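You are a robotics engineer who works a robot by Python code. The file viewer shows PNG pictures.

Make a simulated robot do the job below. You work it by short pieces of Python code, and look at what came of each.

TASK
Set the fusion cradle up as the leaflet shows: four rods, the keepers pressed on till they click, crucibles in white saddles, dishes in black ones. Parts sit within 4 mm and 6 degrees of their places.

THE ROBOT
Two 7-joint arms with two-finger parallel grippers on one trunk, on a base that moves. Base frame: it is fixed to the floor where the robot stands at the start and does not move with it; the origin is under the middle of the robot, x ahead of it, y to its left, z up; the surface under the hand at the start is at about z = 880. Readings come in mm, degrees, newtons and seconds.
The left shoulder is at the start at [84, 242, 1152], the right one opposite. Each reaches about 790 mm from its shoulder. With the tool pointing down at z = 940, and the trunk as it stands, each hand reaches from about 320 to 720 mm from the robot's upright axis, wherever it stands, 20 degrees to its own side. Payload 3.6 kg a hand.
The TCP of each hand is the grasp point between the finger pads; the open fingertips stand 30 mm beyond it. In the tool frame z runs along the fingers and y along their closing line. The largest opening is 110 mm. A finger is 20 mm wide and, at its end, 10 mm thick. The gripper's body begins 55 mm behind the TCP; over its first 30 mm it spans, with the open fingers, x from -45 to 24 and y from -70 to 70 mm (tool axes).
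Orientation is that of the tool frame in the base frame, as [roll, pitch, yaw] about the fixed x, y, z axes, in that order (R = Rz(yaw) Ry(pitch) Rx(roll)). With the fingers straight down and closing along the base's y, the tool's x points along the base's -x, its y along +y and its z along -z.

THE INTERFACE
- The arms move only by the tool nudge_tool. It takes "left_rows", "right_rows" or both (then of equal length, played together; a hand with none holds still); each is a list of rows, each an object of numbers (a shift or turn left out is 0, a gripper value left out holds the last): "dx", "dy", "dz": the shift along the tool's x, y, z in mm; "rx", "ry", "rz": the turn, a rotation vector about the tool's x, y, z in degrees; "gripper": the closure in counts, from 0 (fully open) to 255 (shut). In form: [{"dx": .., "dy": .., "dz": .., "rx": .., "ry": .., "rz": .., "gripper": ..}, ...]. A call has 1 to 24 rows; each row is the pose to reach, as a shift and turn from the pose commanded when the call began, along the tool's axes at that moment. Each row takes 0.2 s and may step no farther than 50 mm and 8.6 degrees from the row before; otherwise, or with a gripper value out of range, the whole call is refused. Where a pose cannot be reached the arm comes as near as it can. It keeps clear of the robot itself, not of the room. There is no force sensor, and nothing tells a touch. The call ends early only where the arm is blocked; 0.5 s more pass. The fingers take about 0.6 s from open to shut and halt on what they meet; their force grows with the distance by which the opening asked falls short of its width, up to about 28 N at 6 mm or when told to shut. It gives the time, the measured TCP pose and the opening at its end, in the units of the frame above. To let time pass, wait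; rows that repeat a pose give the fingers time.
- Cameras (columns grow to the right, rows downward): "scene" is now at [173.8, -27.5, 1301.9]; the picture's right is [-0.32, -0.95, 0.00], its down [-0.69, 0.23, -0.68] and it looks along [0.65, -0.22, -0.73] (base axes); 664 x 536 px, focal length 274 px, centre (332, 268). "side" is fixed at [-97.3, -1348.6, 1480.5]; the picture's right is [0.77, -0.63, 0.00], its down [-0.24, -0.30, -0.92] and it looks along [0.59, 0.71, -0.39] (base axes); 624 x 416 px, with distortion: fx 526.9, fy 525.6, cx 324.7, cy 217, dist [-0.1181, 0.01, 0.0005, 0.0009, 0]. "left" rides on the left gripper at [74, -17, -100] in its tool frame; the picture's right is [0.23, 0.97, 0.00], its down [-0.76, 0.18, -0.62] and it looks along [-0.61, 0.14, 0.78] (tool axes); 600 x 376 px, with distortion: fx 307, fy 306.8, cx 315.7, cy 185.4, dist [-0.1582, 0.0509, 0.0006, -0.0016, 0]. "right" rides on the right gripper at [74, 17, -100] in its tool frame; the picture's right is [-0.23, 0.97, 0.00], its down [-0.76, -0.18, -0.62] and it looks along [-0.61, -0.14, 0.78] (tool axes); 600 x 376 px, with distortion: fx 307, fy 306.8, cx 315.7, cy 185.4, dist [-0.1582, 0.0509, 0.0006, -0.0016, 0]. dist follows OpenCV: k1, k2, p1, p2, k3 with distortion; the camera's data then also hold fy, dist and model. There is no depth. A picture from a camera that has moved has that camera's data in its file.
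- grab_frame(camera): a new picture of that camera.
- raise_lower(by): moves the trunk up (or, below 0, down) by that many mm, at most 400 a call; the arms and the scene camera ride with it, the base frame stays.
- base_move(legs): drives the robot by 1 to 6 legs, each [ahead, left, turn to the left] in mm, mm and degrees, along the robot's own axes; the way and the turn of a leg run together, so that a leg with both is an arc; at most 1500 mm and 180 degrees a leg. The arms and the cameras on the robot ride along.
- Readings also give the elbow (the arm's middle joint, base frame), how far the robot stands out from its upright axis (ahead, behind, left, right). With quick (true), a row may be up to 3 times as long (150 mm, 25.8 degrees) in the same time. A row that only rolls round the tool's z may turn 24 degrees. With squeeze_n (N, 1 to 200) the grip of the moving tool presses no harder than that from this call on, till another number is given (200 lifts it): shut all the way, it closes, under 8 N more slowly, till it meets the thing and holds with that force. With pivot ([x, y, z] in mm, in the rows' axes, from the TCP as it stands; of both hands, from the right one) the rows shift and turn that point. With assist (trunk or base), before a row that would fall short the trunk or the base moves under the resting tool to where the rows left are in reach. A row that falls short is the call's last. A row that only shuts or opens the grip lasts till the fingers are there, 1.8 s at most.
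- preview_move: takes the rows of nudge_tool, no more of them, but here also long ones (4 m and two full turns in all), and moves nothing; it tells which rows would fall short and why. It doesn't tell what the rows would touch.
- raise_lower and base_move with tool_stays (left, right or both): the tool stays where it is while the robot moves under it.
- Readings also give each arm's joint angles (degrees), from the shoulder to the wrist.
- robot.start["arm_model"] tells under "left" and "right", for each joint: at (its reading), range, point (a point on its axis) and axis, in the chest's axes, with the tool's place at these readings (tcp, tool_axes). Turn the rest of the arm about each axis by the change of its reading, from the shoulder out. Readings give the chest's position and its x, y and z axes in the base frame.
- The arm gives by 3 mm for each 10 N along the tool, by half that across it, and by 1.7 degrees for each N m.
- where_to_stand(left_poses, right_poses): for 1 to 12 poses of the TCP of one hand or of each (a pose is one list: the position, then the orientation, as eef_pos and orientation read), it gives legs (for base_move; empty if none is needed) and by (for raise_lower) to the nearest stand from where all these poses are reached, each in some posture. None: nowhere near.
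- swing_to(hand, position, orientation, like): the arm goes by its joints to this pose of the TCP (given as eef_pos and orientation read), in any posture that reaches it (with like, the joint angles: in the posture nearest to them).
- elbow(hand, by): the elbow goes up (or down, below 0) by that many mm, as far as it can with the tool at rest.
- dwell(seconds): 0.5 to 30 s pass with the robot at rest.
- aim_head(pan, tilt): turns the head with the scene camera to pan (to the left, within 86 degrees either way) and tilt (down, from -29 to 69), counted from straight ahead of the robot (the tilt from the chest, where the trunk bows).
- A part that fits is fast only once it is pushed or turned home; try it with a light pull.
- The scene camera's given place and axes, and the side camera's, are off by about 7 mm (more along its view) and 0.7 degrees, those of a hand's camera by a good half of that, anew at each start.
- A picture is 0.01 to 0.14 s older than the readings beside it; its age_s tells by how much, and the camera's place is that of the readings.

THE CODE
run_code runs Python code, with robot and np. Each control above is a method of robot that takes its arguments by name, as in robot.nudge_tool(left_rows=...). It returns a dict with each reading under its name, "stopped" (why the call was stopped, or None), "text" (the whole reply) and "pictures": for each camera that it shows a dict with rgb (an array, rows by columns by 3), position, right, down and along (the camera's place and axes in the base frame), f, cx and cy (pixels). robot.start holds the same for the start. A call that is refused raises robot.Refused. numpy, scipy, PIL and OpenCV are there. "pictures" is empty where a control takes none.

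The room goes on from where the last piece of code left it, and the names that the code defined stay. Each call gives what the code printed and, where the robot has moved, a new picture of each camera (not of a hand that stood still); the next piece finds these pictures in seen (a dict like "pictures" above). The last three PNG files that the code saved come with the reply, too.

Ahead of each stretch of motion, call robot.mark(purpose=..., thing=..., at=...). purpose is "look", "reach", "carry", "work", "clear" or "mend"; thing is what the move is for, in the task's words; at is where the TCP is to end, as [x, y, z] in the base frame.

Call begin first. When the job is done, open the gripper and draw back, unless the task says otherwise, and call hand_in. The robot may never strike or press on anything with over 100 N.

Request:
begin()

```text
The code runs in /workdir/runs/start0.
time: 0.0
left_eef_pos: [518.0, 135.3, 1182.6]
left_orientation: [-179.9, -0.1, -180.0]
left_width: 109.9
left_joint angles: [132.6, 25.5, -98.3, 79.7, 162.2, -126.0, 99.3]
left_elbow: [333.3, 350.4, 1304.4]
right_eef_pos: [406.3, -184.3, 1169.9]
right_orientation: [-180.0, 0.0, -180.0]
right_width: 110.1
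right_joint angles: [132.3, 44.2, -88.9, 111.0, -106.1, 129.2, -156.0]
right_elbow: [289.9, -435.7, 1280.8]
trunk travel left (down, up): [-268.0, 495.0]
robot x, y, heading: [1.3, 3.7, 0.0]
stands out: [572.0, 270.0, 420.0, 500.0]
chest position: [65.3, 0.4, 1155.5]
chest axes: [[0.984, 0.0, -0.1779], [0.0, 1.0, 0.0], [0.1779, 0.0, 0.984]]
head pan, tilt: [-18.7, 46.9]
at 0 s; pictures: scene, right, left, side
```

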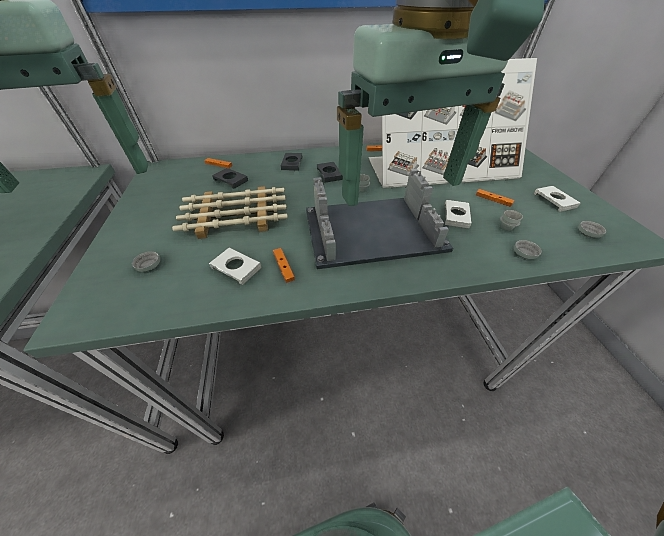

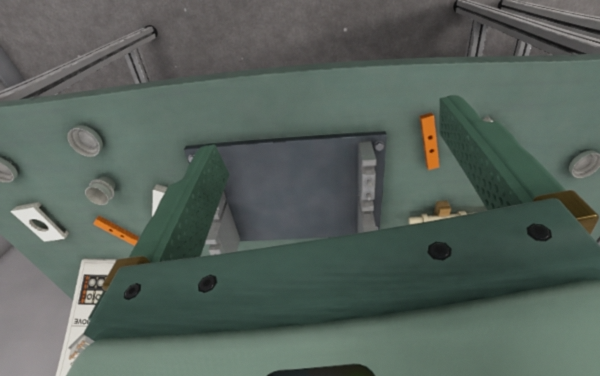

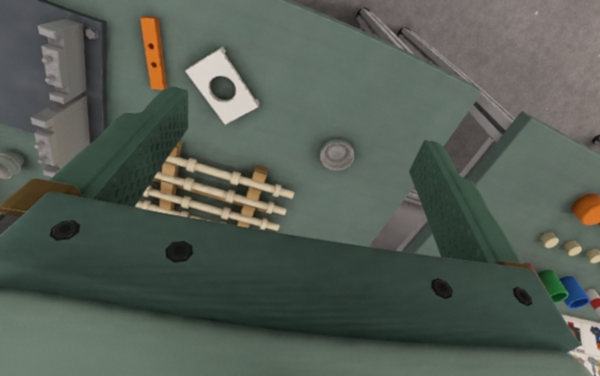

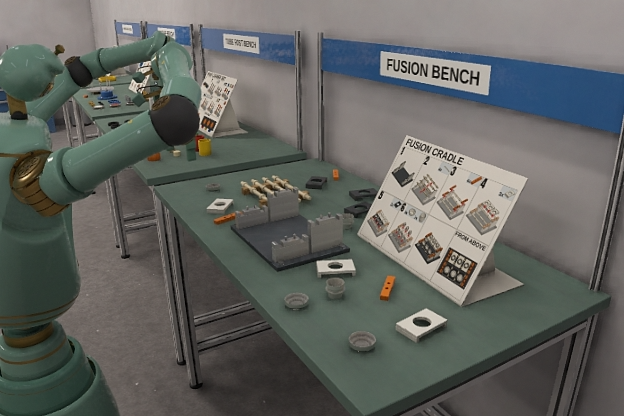

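```python
import cv2, numpy as np
from PIL import Image
print(robot.start.keys())
print(robot.start['text'])
print(robot.start['arm_model'])
P=robot.start['pictures']
for k,v in P.items():
    print(k,{a:(b if a!='rgb' else b.shape) for a,b in v.items()})
def crop(p,box,s,name):
    im=Image.fromarray(p['rgb'] if isinstance(p,dict) else p).crop(box)
    im=im.resize((int(im.width*s),int(im.height*s)),Image.BICUBIC)
    im.save(name)
crop(P['side'],(350,125,540,315),6,'a.png')
crop(P['scene'],(370,50,550,200),6,'b.png')
crop(P['side'],(190,160,460,360),5,'c.png')
```

```text
dict_keys(['stopped', 'text', 'time', 'left_eef_pos', 'left_orientation', 'left_width', 'left_joint angles', 'left_elbow', 'right_eef_pos', 'right_orientation', 'right_width', 'right_joint angles', 'right_elbow', 'trunk travel left (down, up)', 'robot x, y, heading', 'stands out', 'chest position', 'chest axes', 'head pan, tilt', 'pictures', 'arm_model'])
time: 0.0
left_eef_pos: [518.0, 135.3, 1182.6]
left_orientation: [-179.9, -0.1, -180.0]
left_width: 109.9
left_joint angles: [132.6, 25.5, -98.3, 79.7, 162.2, -126.0, 99.3]
left_elbow: [333.3, 350.4, 1304.4]
right_eef_pos: [406.3, -184.3, 1169.9]
right_orientation: [-180.0, 0.0, -180.0]
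right_width: 110.1
right_joint angles: [132.3, 44.2, -88.9, 111.0, -106.1, 129.2, -156.0]
right_elbow: [289.9, -435.7, 1280.8]
trunk travel left (down, up): [-268.0, 495.0]
robot x, y, heading: [1.3, 3.7, 0.0]
stands out: [572.0, 270.0, 420.0, 500.0]
chest position: [65.3, 0.4, 1155.5]
chest axes: [[0.984, 0.0, -0.1779], [0.0, 1.0, 0.0], [0.1779, 0.0, 0.984]]
head pan, tilt: [-18.7, 46.9]
{'left': {'at': [132.62, 25.49, -98.34, 79.69, 162.22, -126.0, 99.28], 'range': [[-66.0, 170.0], [-23.0, 147.0], [-147.0, 147.0], [2.0, 144.0], [-164.0, 164.0], [-164.0, 164.0], [-172.0, 172.0]], 'point': [[19.3, 173.7, 0.2], [19.3, 241.8, 0.2], [81.4, 282.0, 57.4], [238.4, 350.0, 196.3], [303.6, 293.1, 239.5], [406.1, 136.1, 295.9], [415.9, 136.1, 241.8]], 'axis': [[0.0, -1.0, 0.0], [-0.6776, 0.0, 0.7354], [-0.6638, -0.4304, -0.6116], [0.6245, 0.1309, -0.77], [-0.5236, 0.8017, -0.2884], [-0.9301, 0.1387, 0.3401], [-0.1779, 0.0, 0.984]], 'slides': [False, False, False, False, False, False, False], 'tcp': [439.9, 136.1, 109.0], 'tool_axes': [[-0.984, -0.001, -0.1779], [-0.001, 1.0, -0.0002], [0.1779, 0.0, -0.984]]}, 'right': {'at': [132.3, 44.16, -88.95, 110.98, -106.05, 129.22, -155.96], 'range': [[-66.0, 170.0], [-23.0, 147.0], [-147.0, 147.0], [2.0, 144.0], [-164.0, 164.0], [-164.0, 164.0], [-172.0, 172.0]], 'point': [[19.3, -173.6, 0.2], [19.3, -241.7, 0.2], [68.9, -306.9, 45.4], [199.4, -438.1, 165.0], [244.8, -364.9, 208.8], [299.6, -184.9, 263.1], [309.3, -184.9, 209.0]], 'axis': [[0.0, -1.0, 0.0], [0.6734, 0.0, -0.7393], [0.5303, -0.6967, 0.4831], [-0.6827, -0.0131, 0.7305], [0.2794, 0.9192, 0.2776], [-0.2586, 0.7905, -0.5552], [0.1776, -0.0003, -0.9841]], 'slides': [False, False, False, False, False, False, False], 'tcp': [333.3, -184.9, 76.2], 'tool_axes': [[-0.9841, -0.0004, -0.1776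], [-0.0004, 1.0, -0.0004], [0.1776, -0.0003, -0.9841]]}}
scene {'position': array([ 173.8,  -27.5, 1301.9]), 'right': array([-3.213e-01, -9.470e-01,  1.000e-04]), 'down': array([-0.6923,  0.2348, -0.6824]), 'along': array([ 0.6462, -0.2193, -0.731 ]), 'f': 274.4, 'cx': 332.0, 'cy': 268.0, 'age_s': 0.099, 'rgb': (536, 664, 3)}
right {'position': array([ 333. , -167.2, 1269.6]), 'right': array([2.272e-01, 9.738e-01, 1.000e-04]), 'down': array([ 0.7627, -0.178 ,  0.6217]), 'along': array([ 0.6055, -0.1411, -0.7832]), 'f': 307.0, 'cx': 315.7, 'cy': 185.4, 'fy': 306.8, 'dist': array([-0.1582,  0.0509,  0.0006, -0.0016,  0.    ]), 'model': 'radial', 'age_s': 0.107, 'rgb': (376, 600, 3)}
left {'position': array([ 445.1,  118.5, 1284.8]), 'right': array([-2.276e-01,  9.737e-01, -4.000e-04]), 'down': array([0.7617, 0.1783, 0.6229]), 'along': array([ 0.6066,  0.1415, -0.7823]), 'f': 307.0, 'cx': 315.7, 'cy': 185.4, 'fy': 306.8, 'dist': array([-0.1582,  0.0509,  0.0006, -0.0016,  0.    ]), 'model': 'radial', 'age_s': 0.091, 'rgb': (376, 600, 3)}
side {'position': array([  -97.3, -1348.6,  1480.5]), 'right': array([ 0.7731, -0.6343,  0.    ]), 'down': array([-0.2447, -0.2983, -0.9226]), 'along': array([ 0.5852,  0.7132, -0.3858]), 'f': 526.9, 'cx': 324.7, 'cy': 217.0, 'fy': 525.6, 'dist': array([-0.1181,  0.01  ,  0.0005,  0.0009,  0.    ]), 'model': 'radial', 'age_s': 0.107, 'rgb': (416, 624, 3)}
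at 0 s; pictures: a.png, b.png, c.png
```

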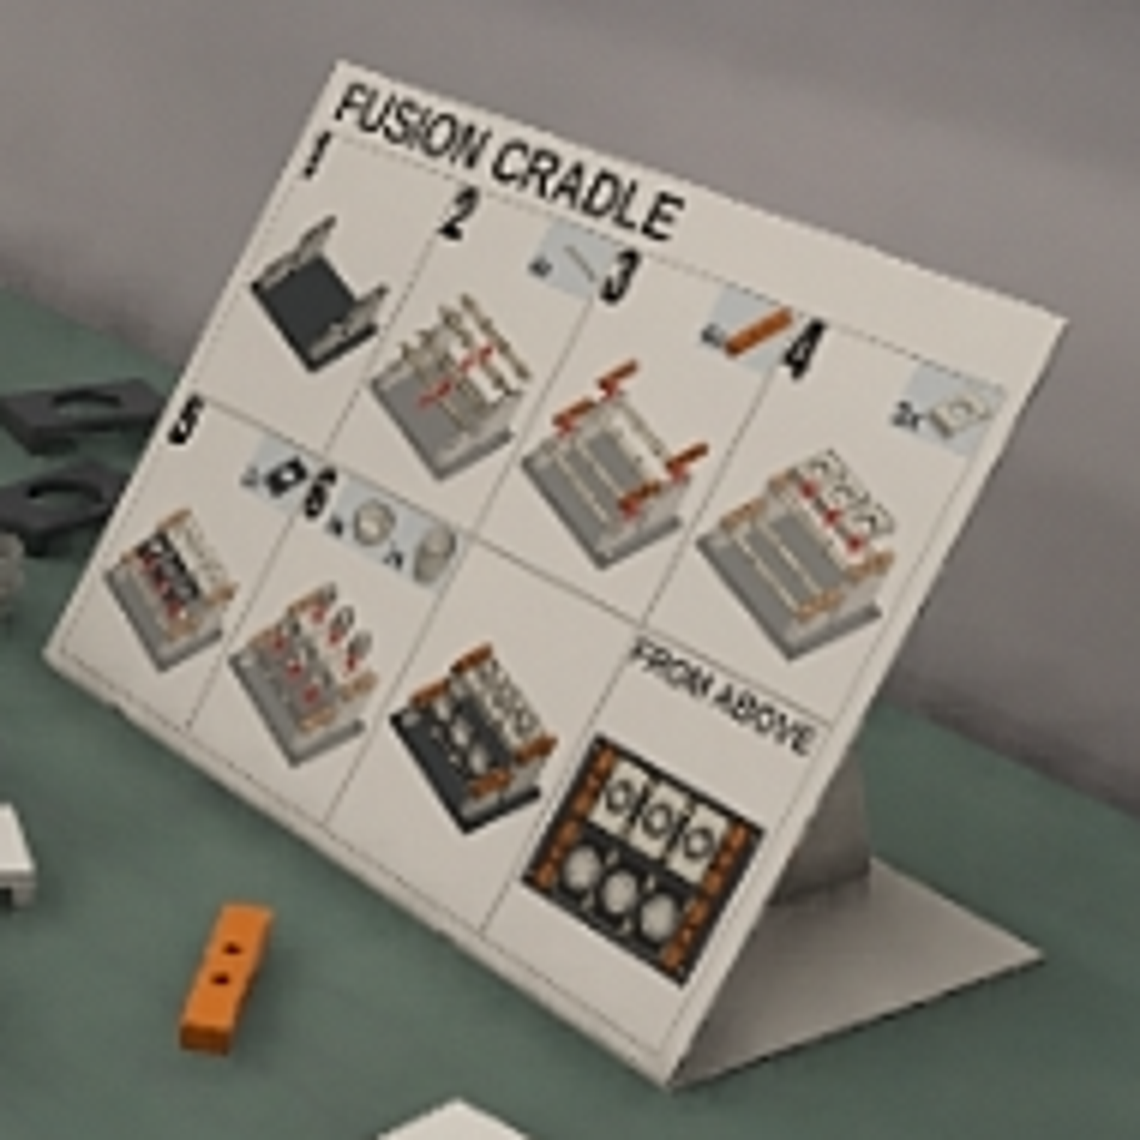

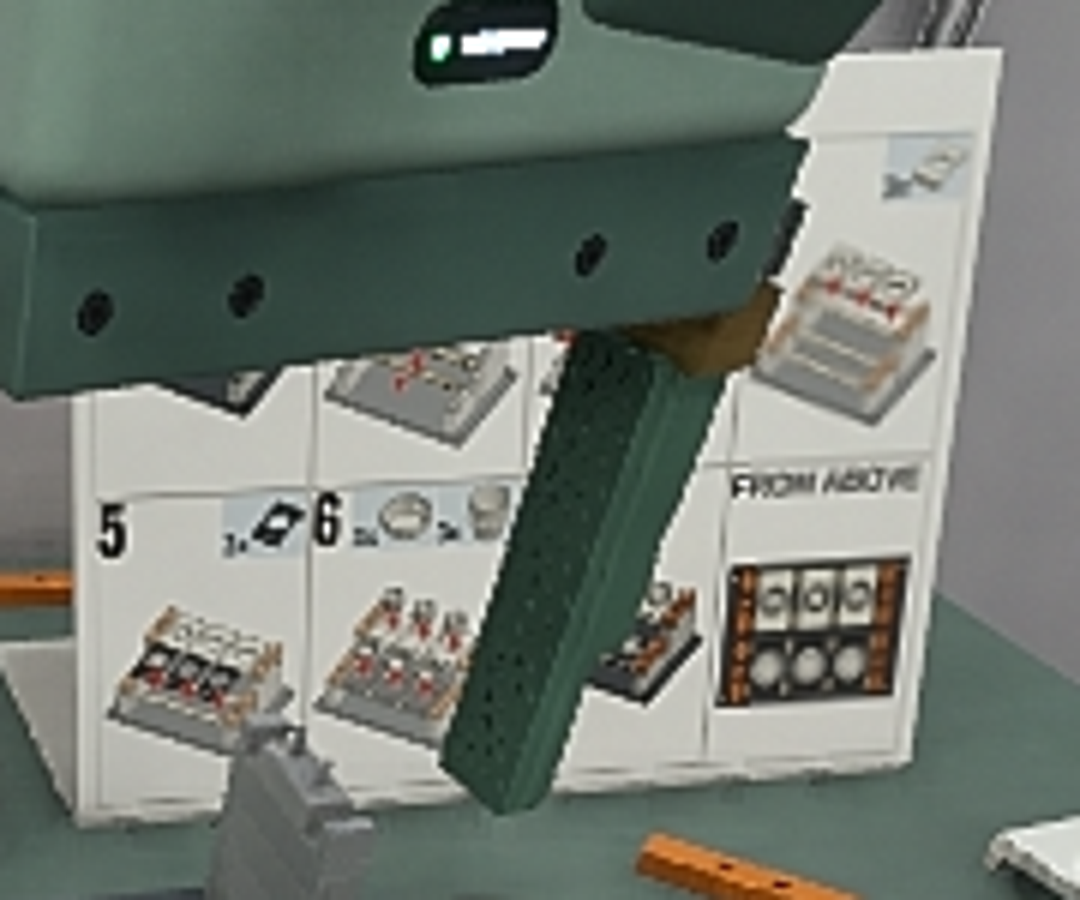

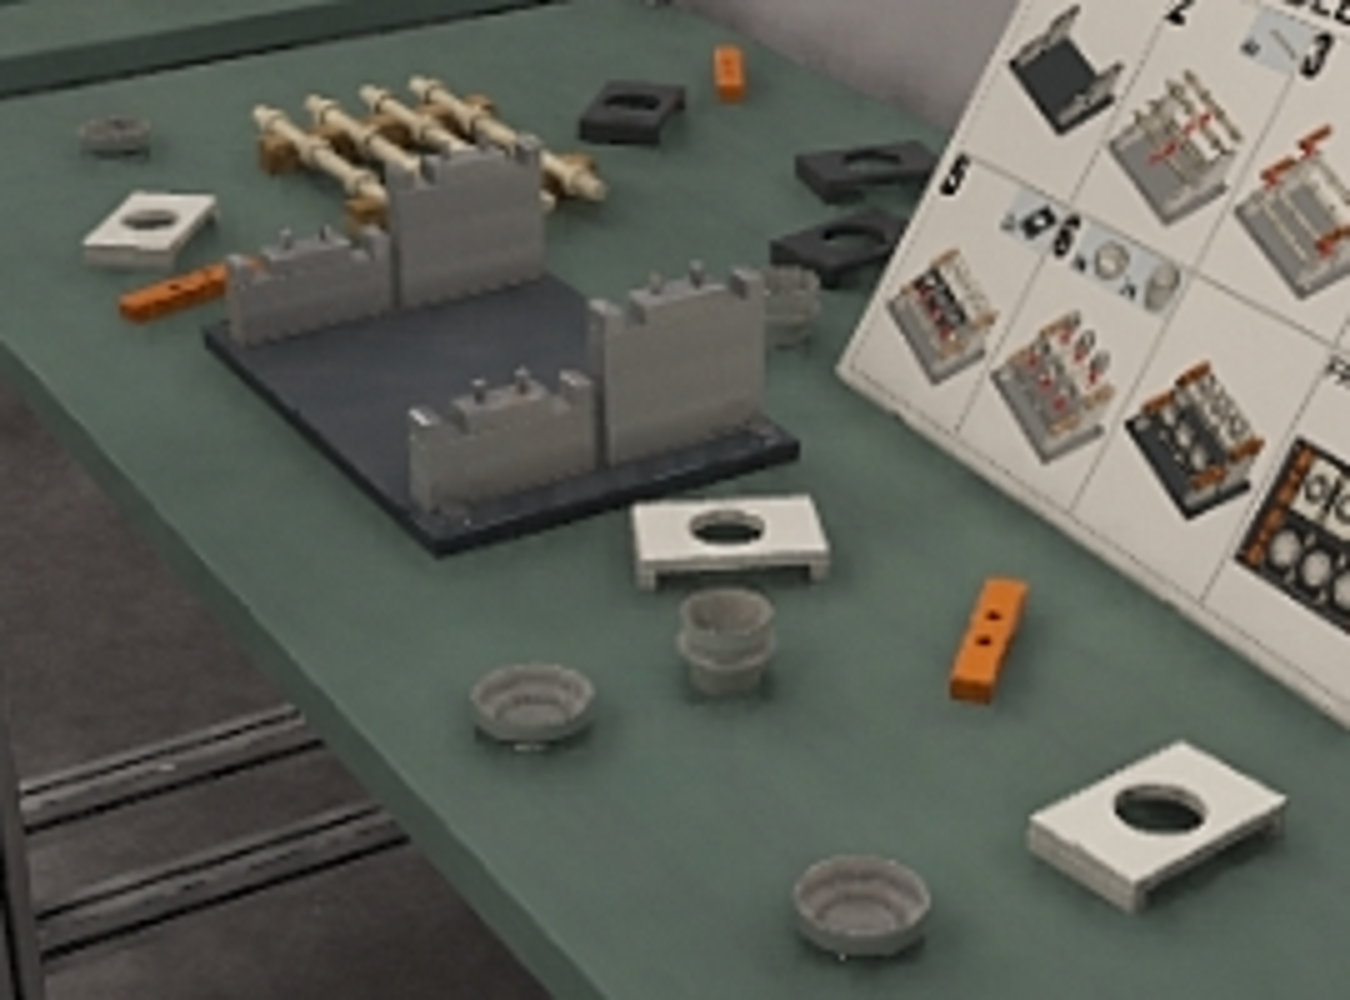

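```python
crop(P['scene'],(120,140,390,300),5,'a.png')
crop(P['scene'],(290,130,630,290),4.5,'b.png')
crop(P['left'],(0,0,380,250),4,'c.png')
```

```text
at 0 s; pictures: a.png, b.png, c.png
```

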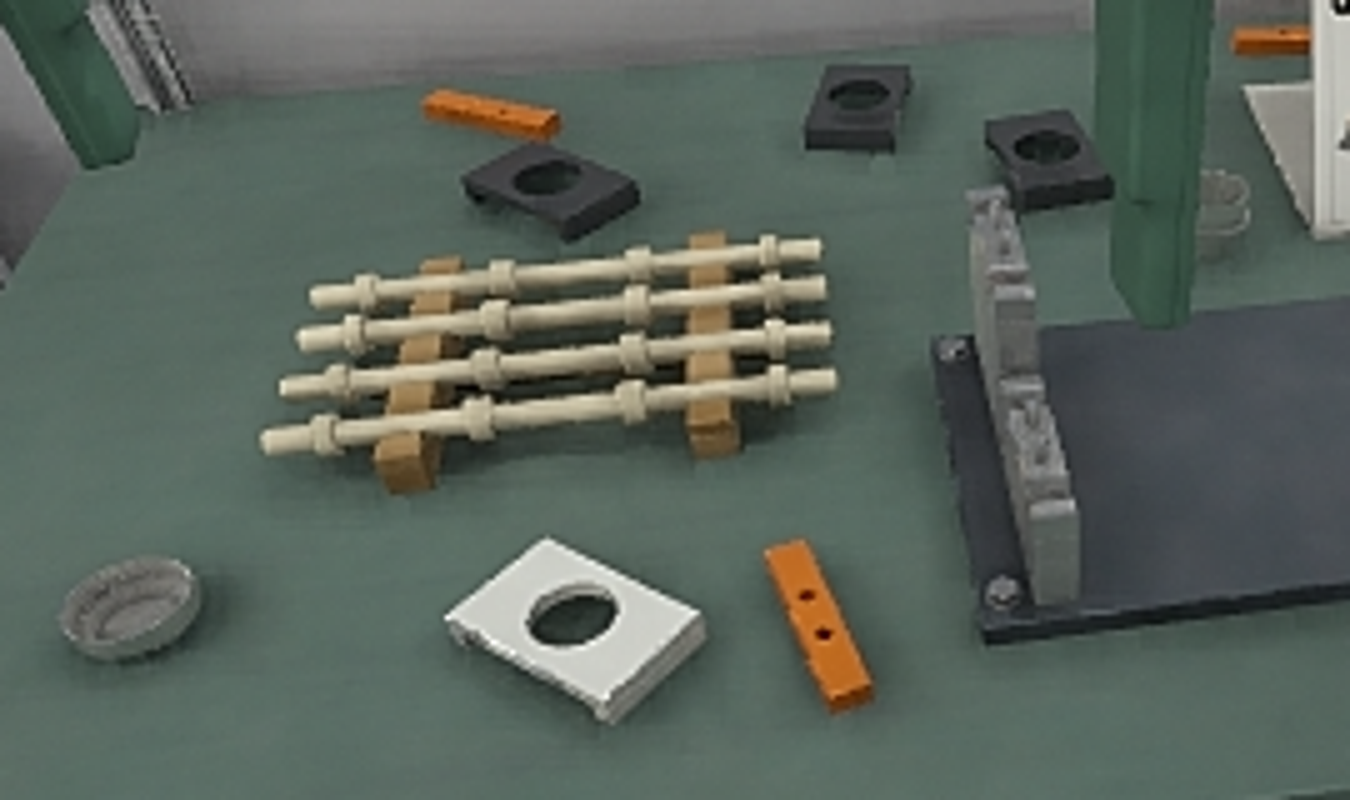

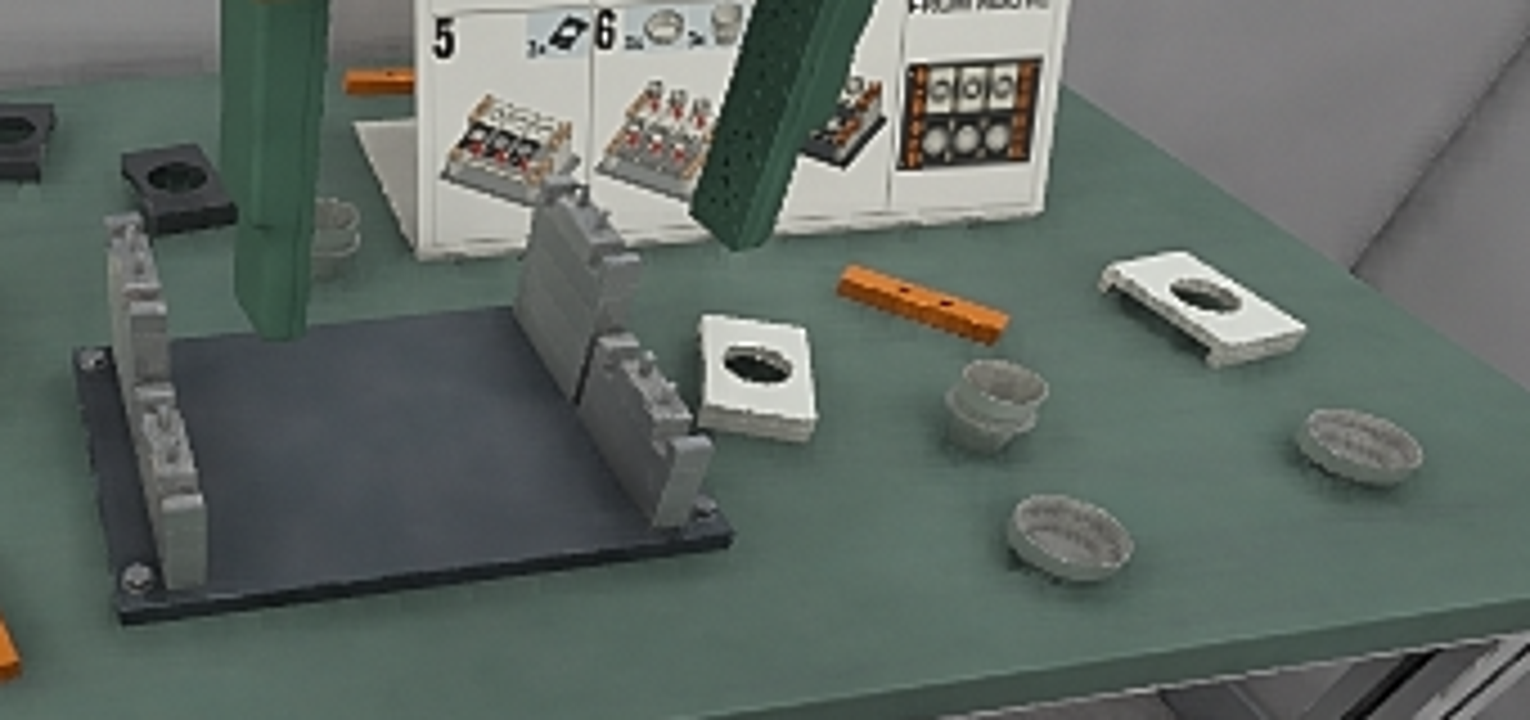

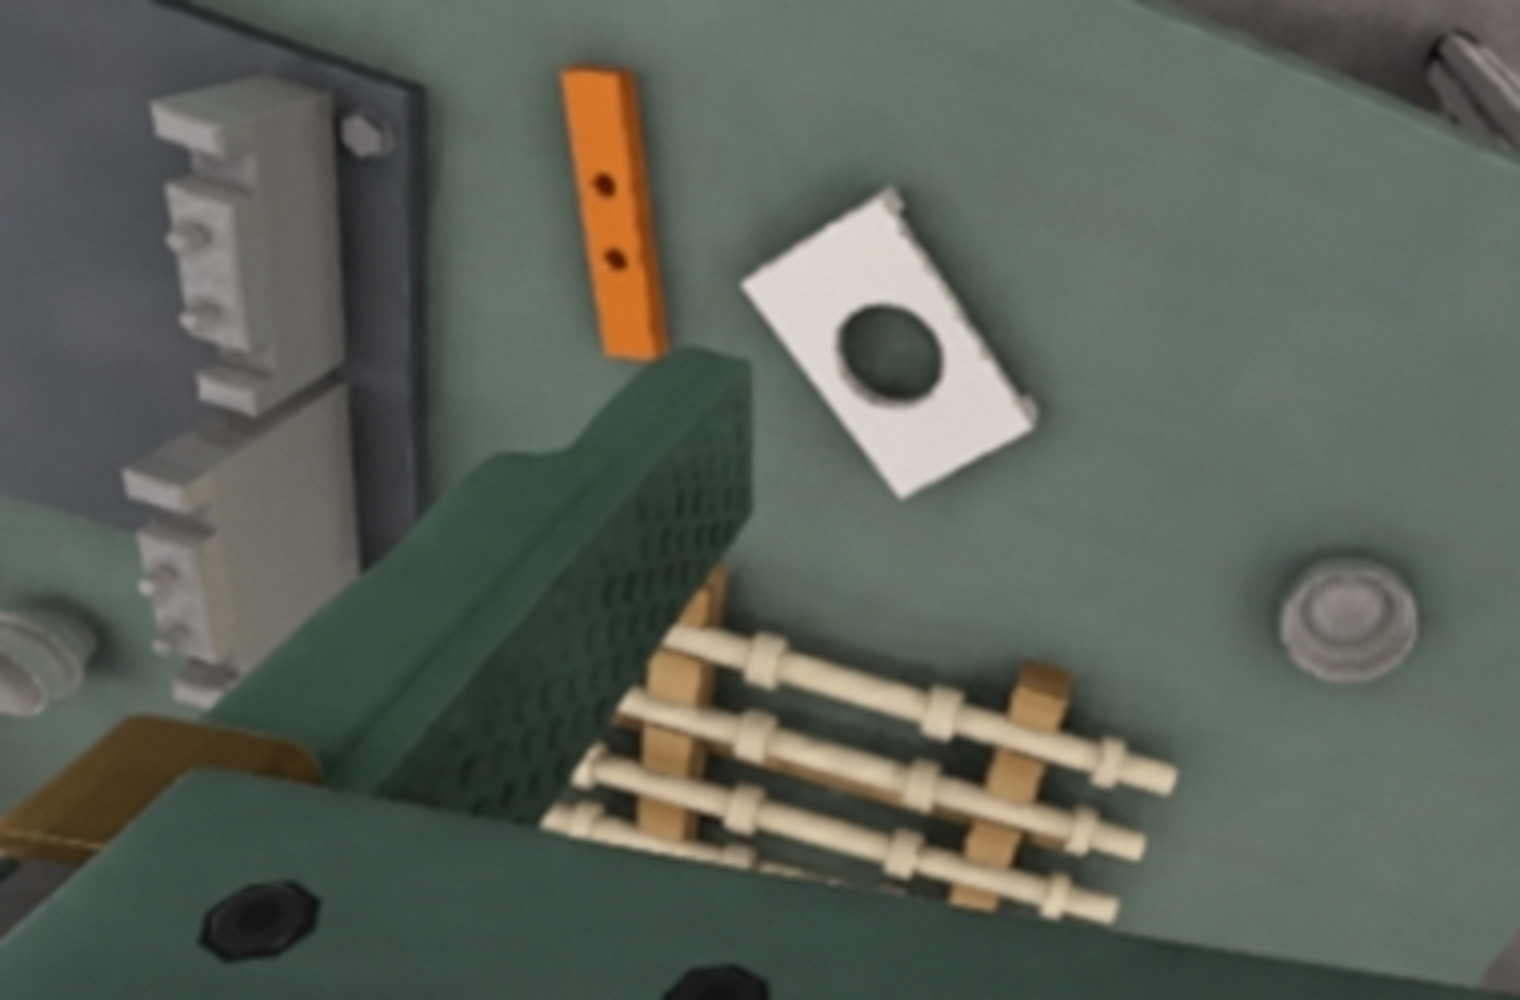

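```python
from scipy.spatial.transform import Rotation as Rot
from scipy.optimize import least_squares
def Kof(p):
    return np.array([[p['f'],0,p['cx']],[0,p.get('fy',p['f']),p['cy']],[0,0,1.]]), np.array(p.get('dist',np.zeros(5)),float)
def Rof(p):
    M=np.array([p['right'],p['down'],p['along']],float)
    u,s,vt=np.linalg.svd(M); return u@vt
def proj(p,X):
    X=np.asarray(X,float); sh=X.shape[:-1]; X=X.reshape(-1,3)
    K,d=Kof(p); c=(X-p['position'])@Rof(p).T
    x=c[:,0]/c[:,2]; y=c[:,1]/c[:,2]; r2=x*x+y*y
    f=1+d[0]*r2+d[1]*r2*r2+d[4]*r2**3
    xd=x*f+2*d[2]*x*y+d[3]*(r2+2*x*x); yd=y*f+d[2]*(r2+2*y*y)+2*d[3]*x*y
    uv=np.stack([K[0,0]*xd+K[0,2],K[1,1]*yd+K[1,2]],1)
    uv[c[:,2]<=1]=-1e4
    return uv.reshape(*sh,2)
def ray(p,uv):
    K,d=Kof(p)
    n=cv2.undistortPointsIter(np.array(uv,float).reshape(-1,1,2),K,d,None,None,(3,100,1e-9)).reshape(-1,2)
    v=np.c_[n,np.ones(len(n))]@Rof(p)
    v/=np.linalg.norm(v,axis=1)[:,None]
    return v if np.ndim(uv)>1 else v[0]
def onz(p,uv,z):
    v=ray(p,uv); t=(z-p['position'][2])/v[...,2]
    return p['position']+v*np.asarray(t)[...,None]
def tri(obs):
    A=np.zeros((3,3));b=np.zeros(3)
    for p,uv in obs:
        v=ray(p,uv); M=np.eye(3)-np.outer(v,v); A+=M; b+=M@p['position']
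    X=np.linalg.solve(A,b)
    return X,[np.round(proj(p,X)-uv,1) for p,uv in obs]
def top(p,z,x0,x1,y0,y1,s=1.5,grid=50,name=None):
    # picture: up = +x, left = +y
    xs=np.arange(x1,x0,-1/s); ys=np.arange(y1,y0,-1/s)
    Y,X=np.meshgrid(ys,xs)
    uv=proj(p,np.stack([X,Y,np.full_like(X,z)],-1)).astype(np.float32)
    im=cv2.remap(p['rgb'],uv[...,0],uv[...,1],cv2.INTER_CUBIC)
    if grid:
        ov=im.copy()
        for x in range(int(np.ceil(x0/grid)*grid),int(x1),grid):
            r=int(round((x1-x)*s)); cv2.line(ov,(0,r),(im.shape[1],r),(255,255,0),1)
        for y in range(int(np.ceil(y0/grid)*grid),int(y1),grid):
            c=int(round((y1-y)*s)); cv2.line(ov,(c,0),(c,im.shape[0]),(255,255,0),1)
        im=cv2.addWeighted(ov,.3,im,.7,0)
        for x in range(int(np.ceil(x0/grid)*grid),int(x1),grid):
            cv2.putText(im,str(x),(2,int((x1-x)*s)),0,.4,(255,255,0),1)
        for y in range(int(np.ceil(y0/grid)*grid),int(y1),grid):
            cv2.putText(im,str(y),(int((y1-y)*s),12),0,.4,(255,255,0),1)
    if name: Image.fromarray(im).save(name)
    return im
P0=P
top(P['scene'],885,250,950,-850,400,1.2,name='a.png')
top(P['side'],885,250,950,-850,400,1.2,name='b.png')
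top(P['right'],885,250,950,-850,400,1.2,name='c.png')
```

```text
at 0 s; pictures: a.png, b.png, c.png
```

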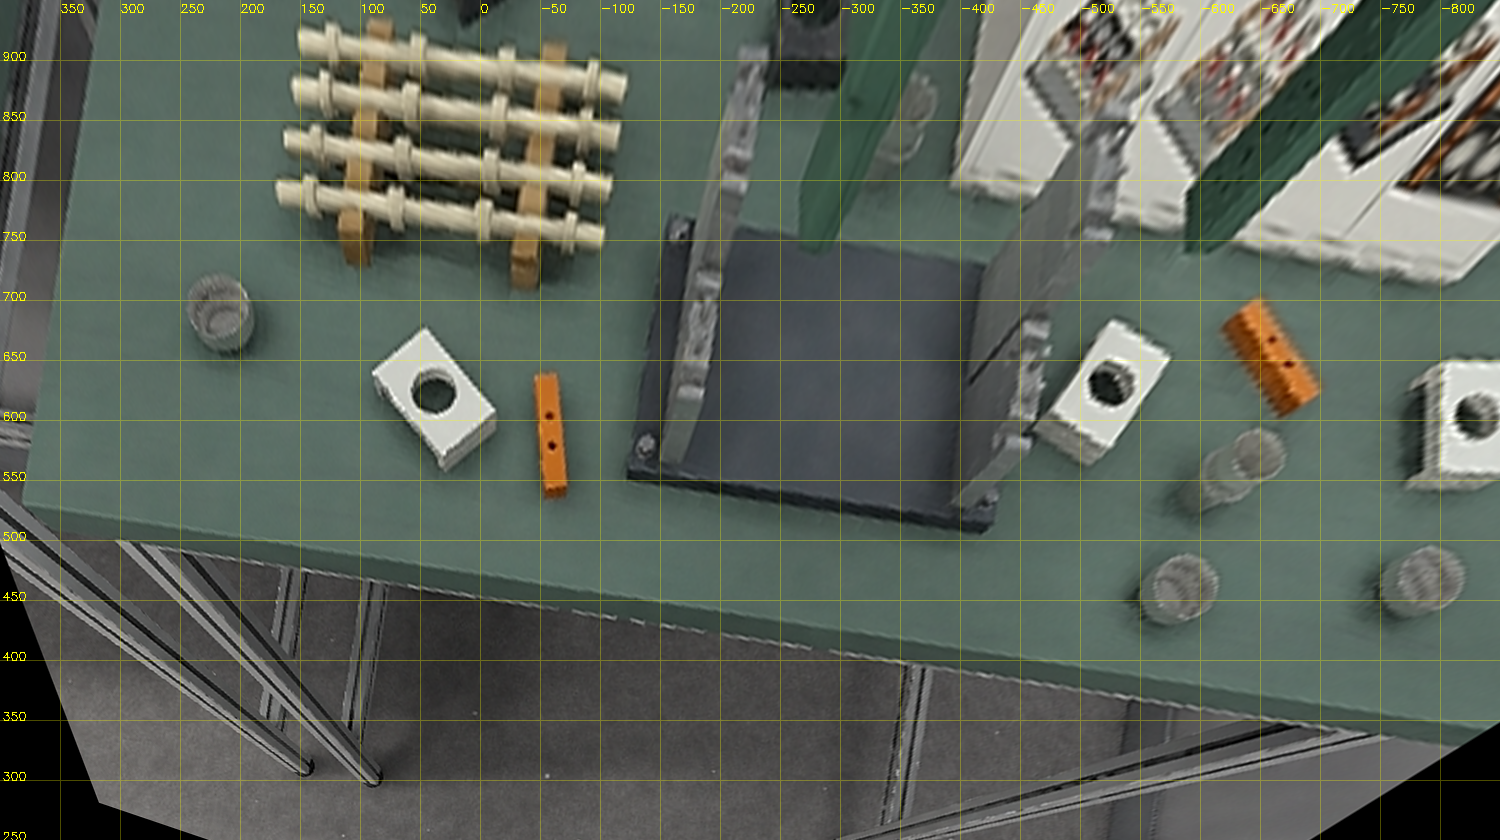

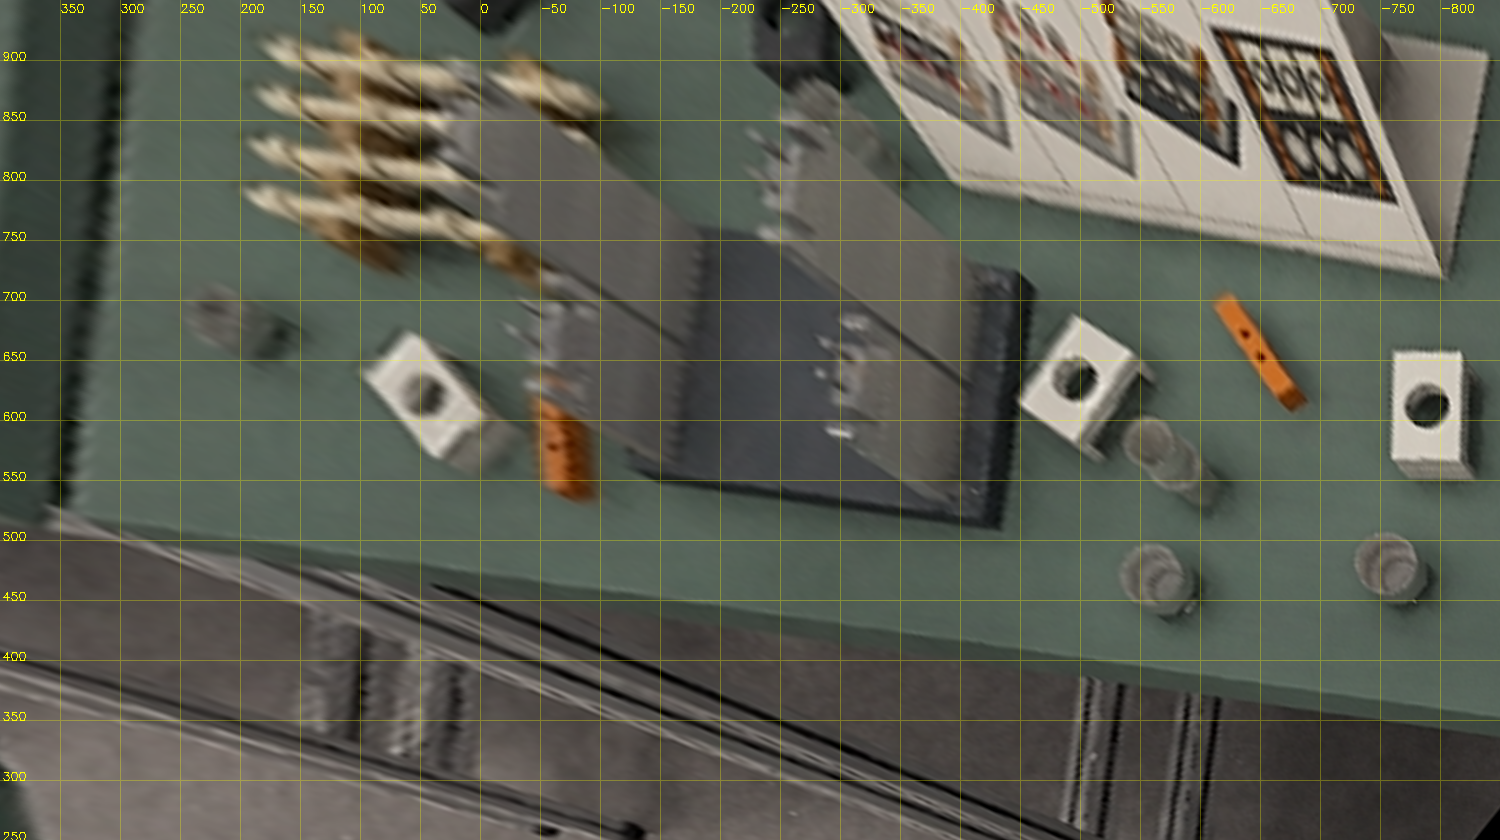

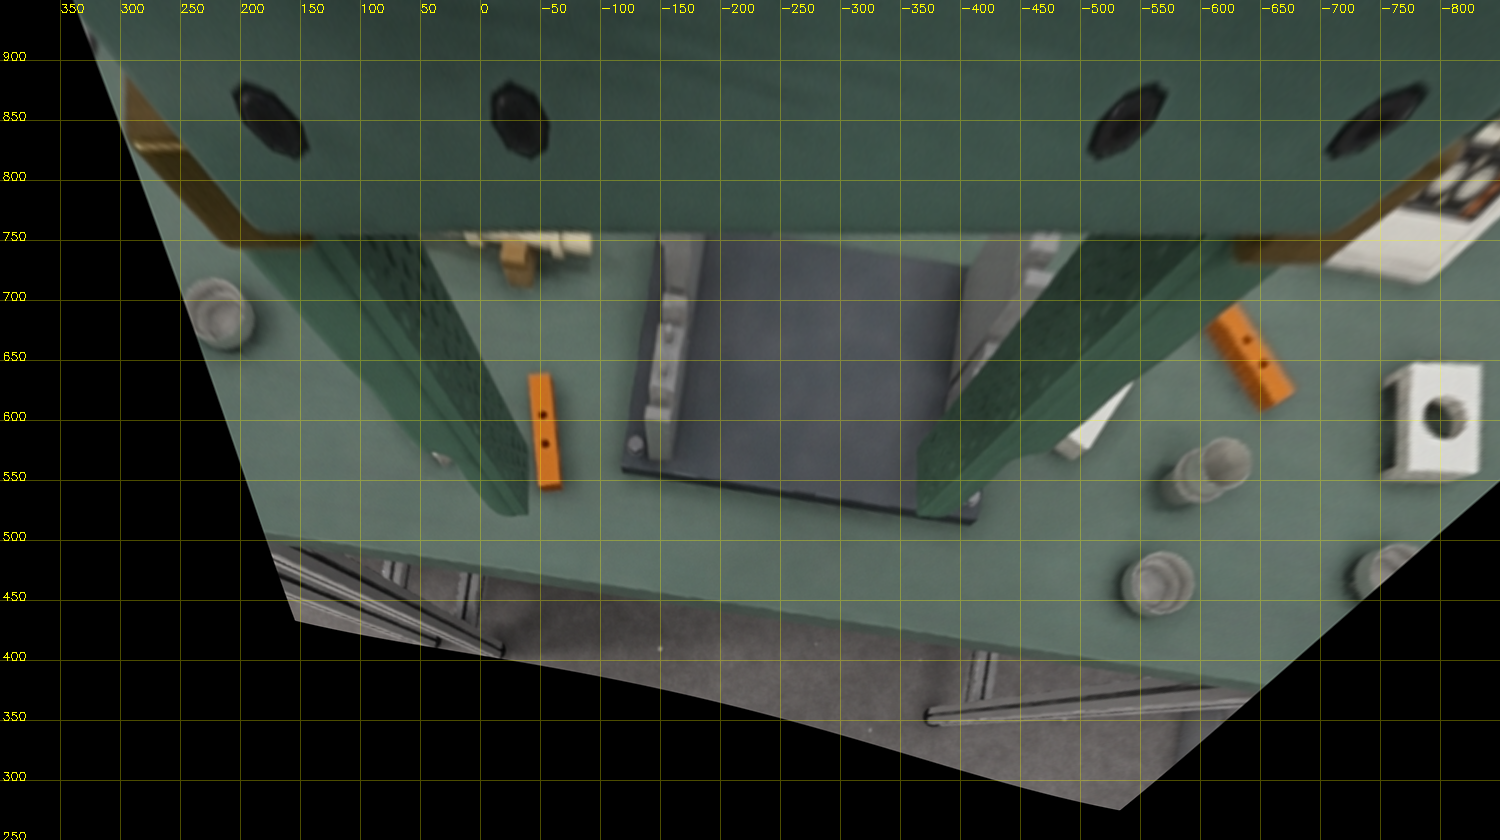

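```python
top(P['scene'],885,650,1300,-850,400,1.2,name='a.png')
top(P['side'],885,650,1300,-850,400,1.2,name='b.png')
crop(P['side'],(290,160,400,260),10,'c.png')
```

```text
at 0 s; pictures: a.png, b.png, c.png
```

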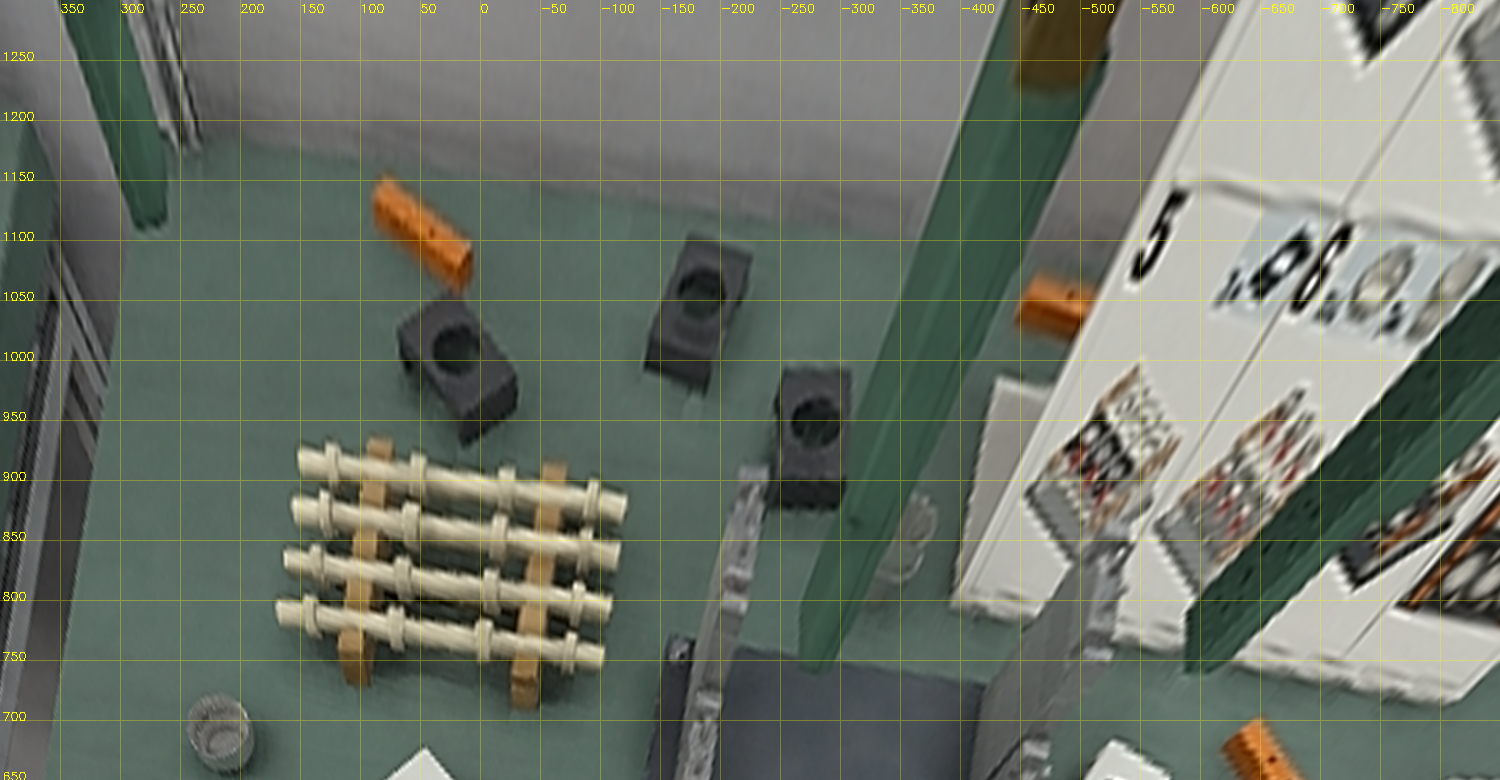

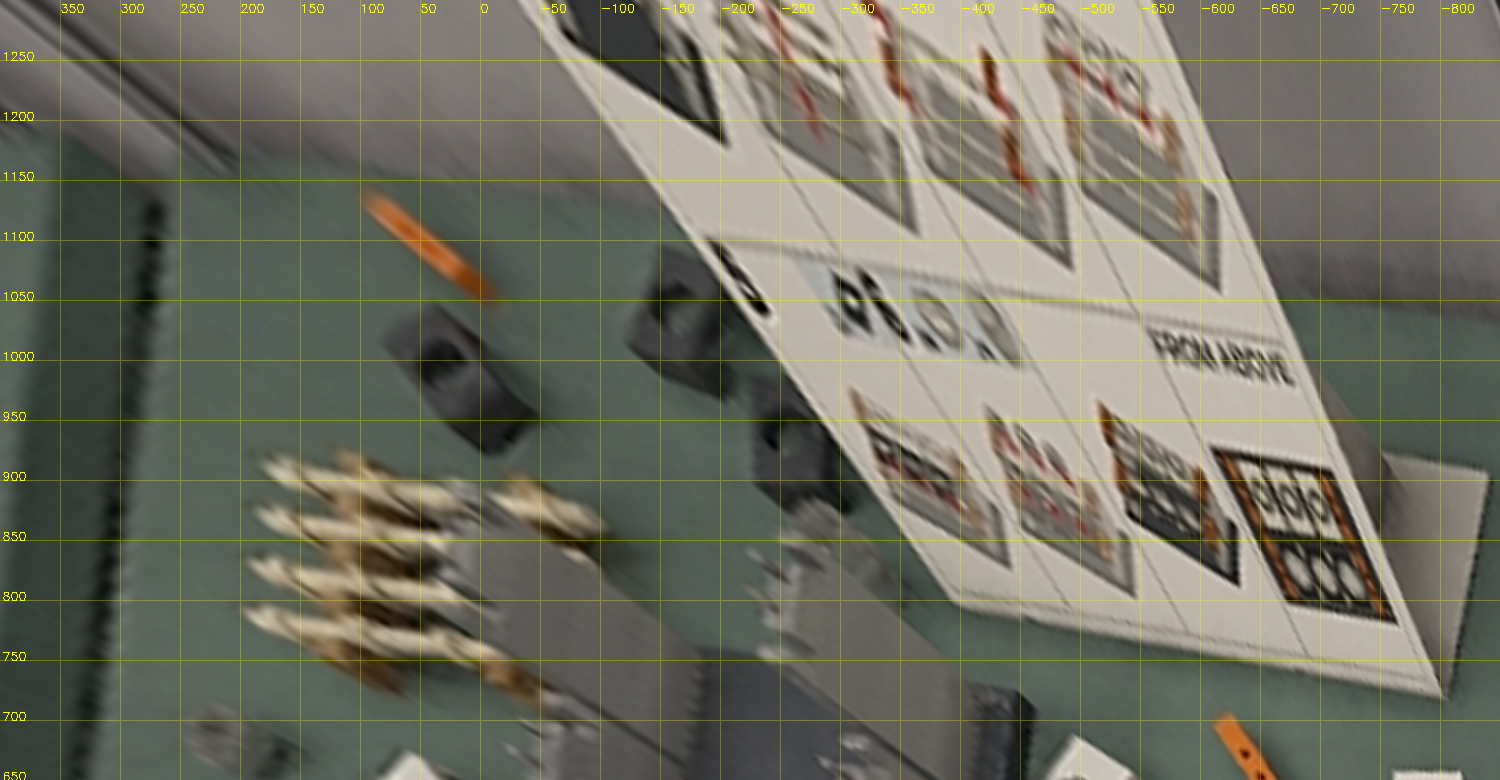

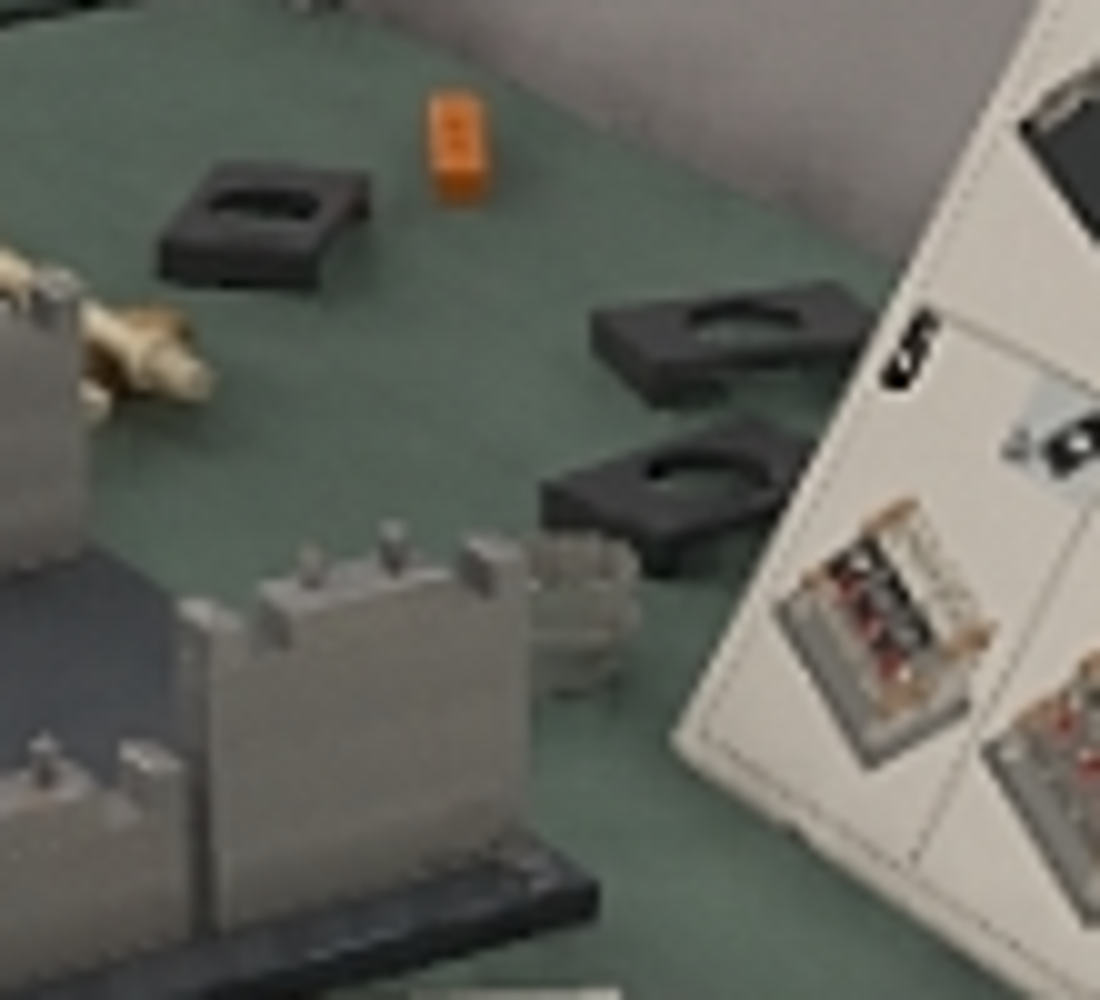

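```python
print('legs',onz(P['scene'],[[220,441],[490,387],[175,449]],0).round())
for z in (200,300,400,500): print('base',z,onz(P['scene'],[[375,507],[300,533],[410,533]],z).round())
def show(r):
    print({k:v for k,v in r.items() if k not in('pictures','text')})
for nm,kw in [('K2',dict(left_poses=[[1090,45,912,180,0,180+30]])),('K2b',dict(left_poses=[[1090,45,912,180,0,180-60]])),('K3',dict(right_poses=[[1030,-490,912,180,0,180+80]])),
  ('K3l',dict(left_poses=[[1030,-490,912,180,0,180-100]])),
  ('rods',dict(left_poses=[[860,20,935,180,0,82],[740,30,935,180,0,82],[560,-275,990,180,0,82],[730,-295,1020,180,0,82]]))]:
    try:
        r=robot.where_to_stand(**kw); print(nm,r['text'])
    except Exception as e: print(nm,e)
crop(P['side'],(0,0,260,416),3,'a.png')
```

```text
legs [[ 556.  326.    0.]
 [ 378. -868.    0.]
 [ 585.  499.    0.]]
base 200 [[ 168. -163.  200.]
 [ 186.   66.  200.]
 [  84. -235.  200.]]
base 300 [[ 168. -151.  300.]
 [ 185.   57.  300.]
 [  92. -216.  300.]]
base 400 [[ 169. -139.  400.]
 [ 184.   49.  400.]
 [ 100. -197.  400.]]
base 500 [[ 169. -126.  500.]
 [ 183.   41.  500.]
 [ 108. -179.  500.]]
K2 legs: [[375.0, 0.0, 0.0], [0.0, 0.0, -60.0]]
by: 100.0
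K2b legs: [[375.0, 0.0, 0.0], [0.0, 0.0, -60.0]]
by: 100.0
K3 legs: [[300.0, -375.0, 0.0], [0.0, 0.0, 60.0]]
by: 100.0
K3l legs: [[300.0, -525.0, 0.0], [0.0, 0.0, -60.0]]
by: 100.0
rods legs: [[225.0, -225.0, 0.0], [0.0, 0.0, -15.0]]
by: 0.0
at 0 s; pictures: scene, side, a.png
```

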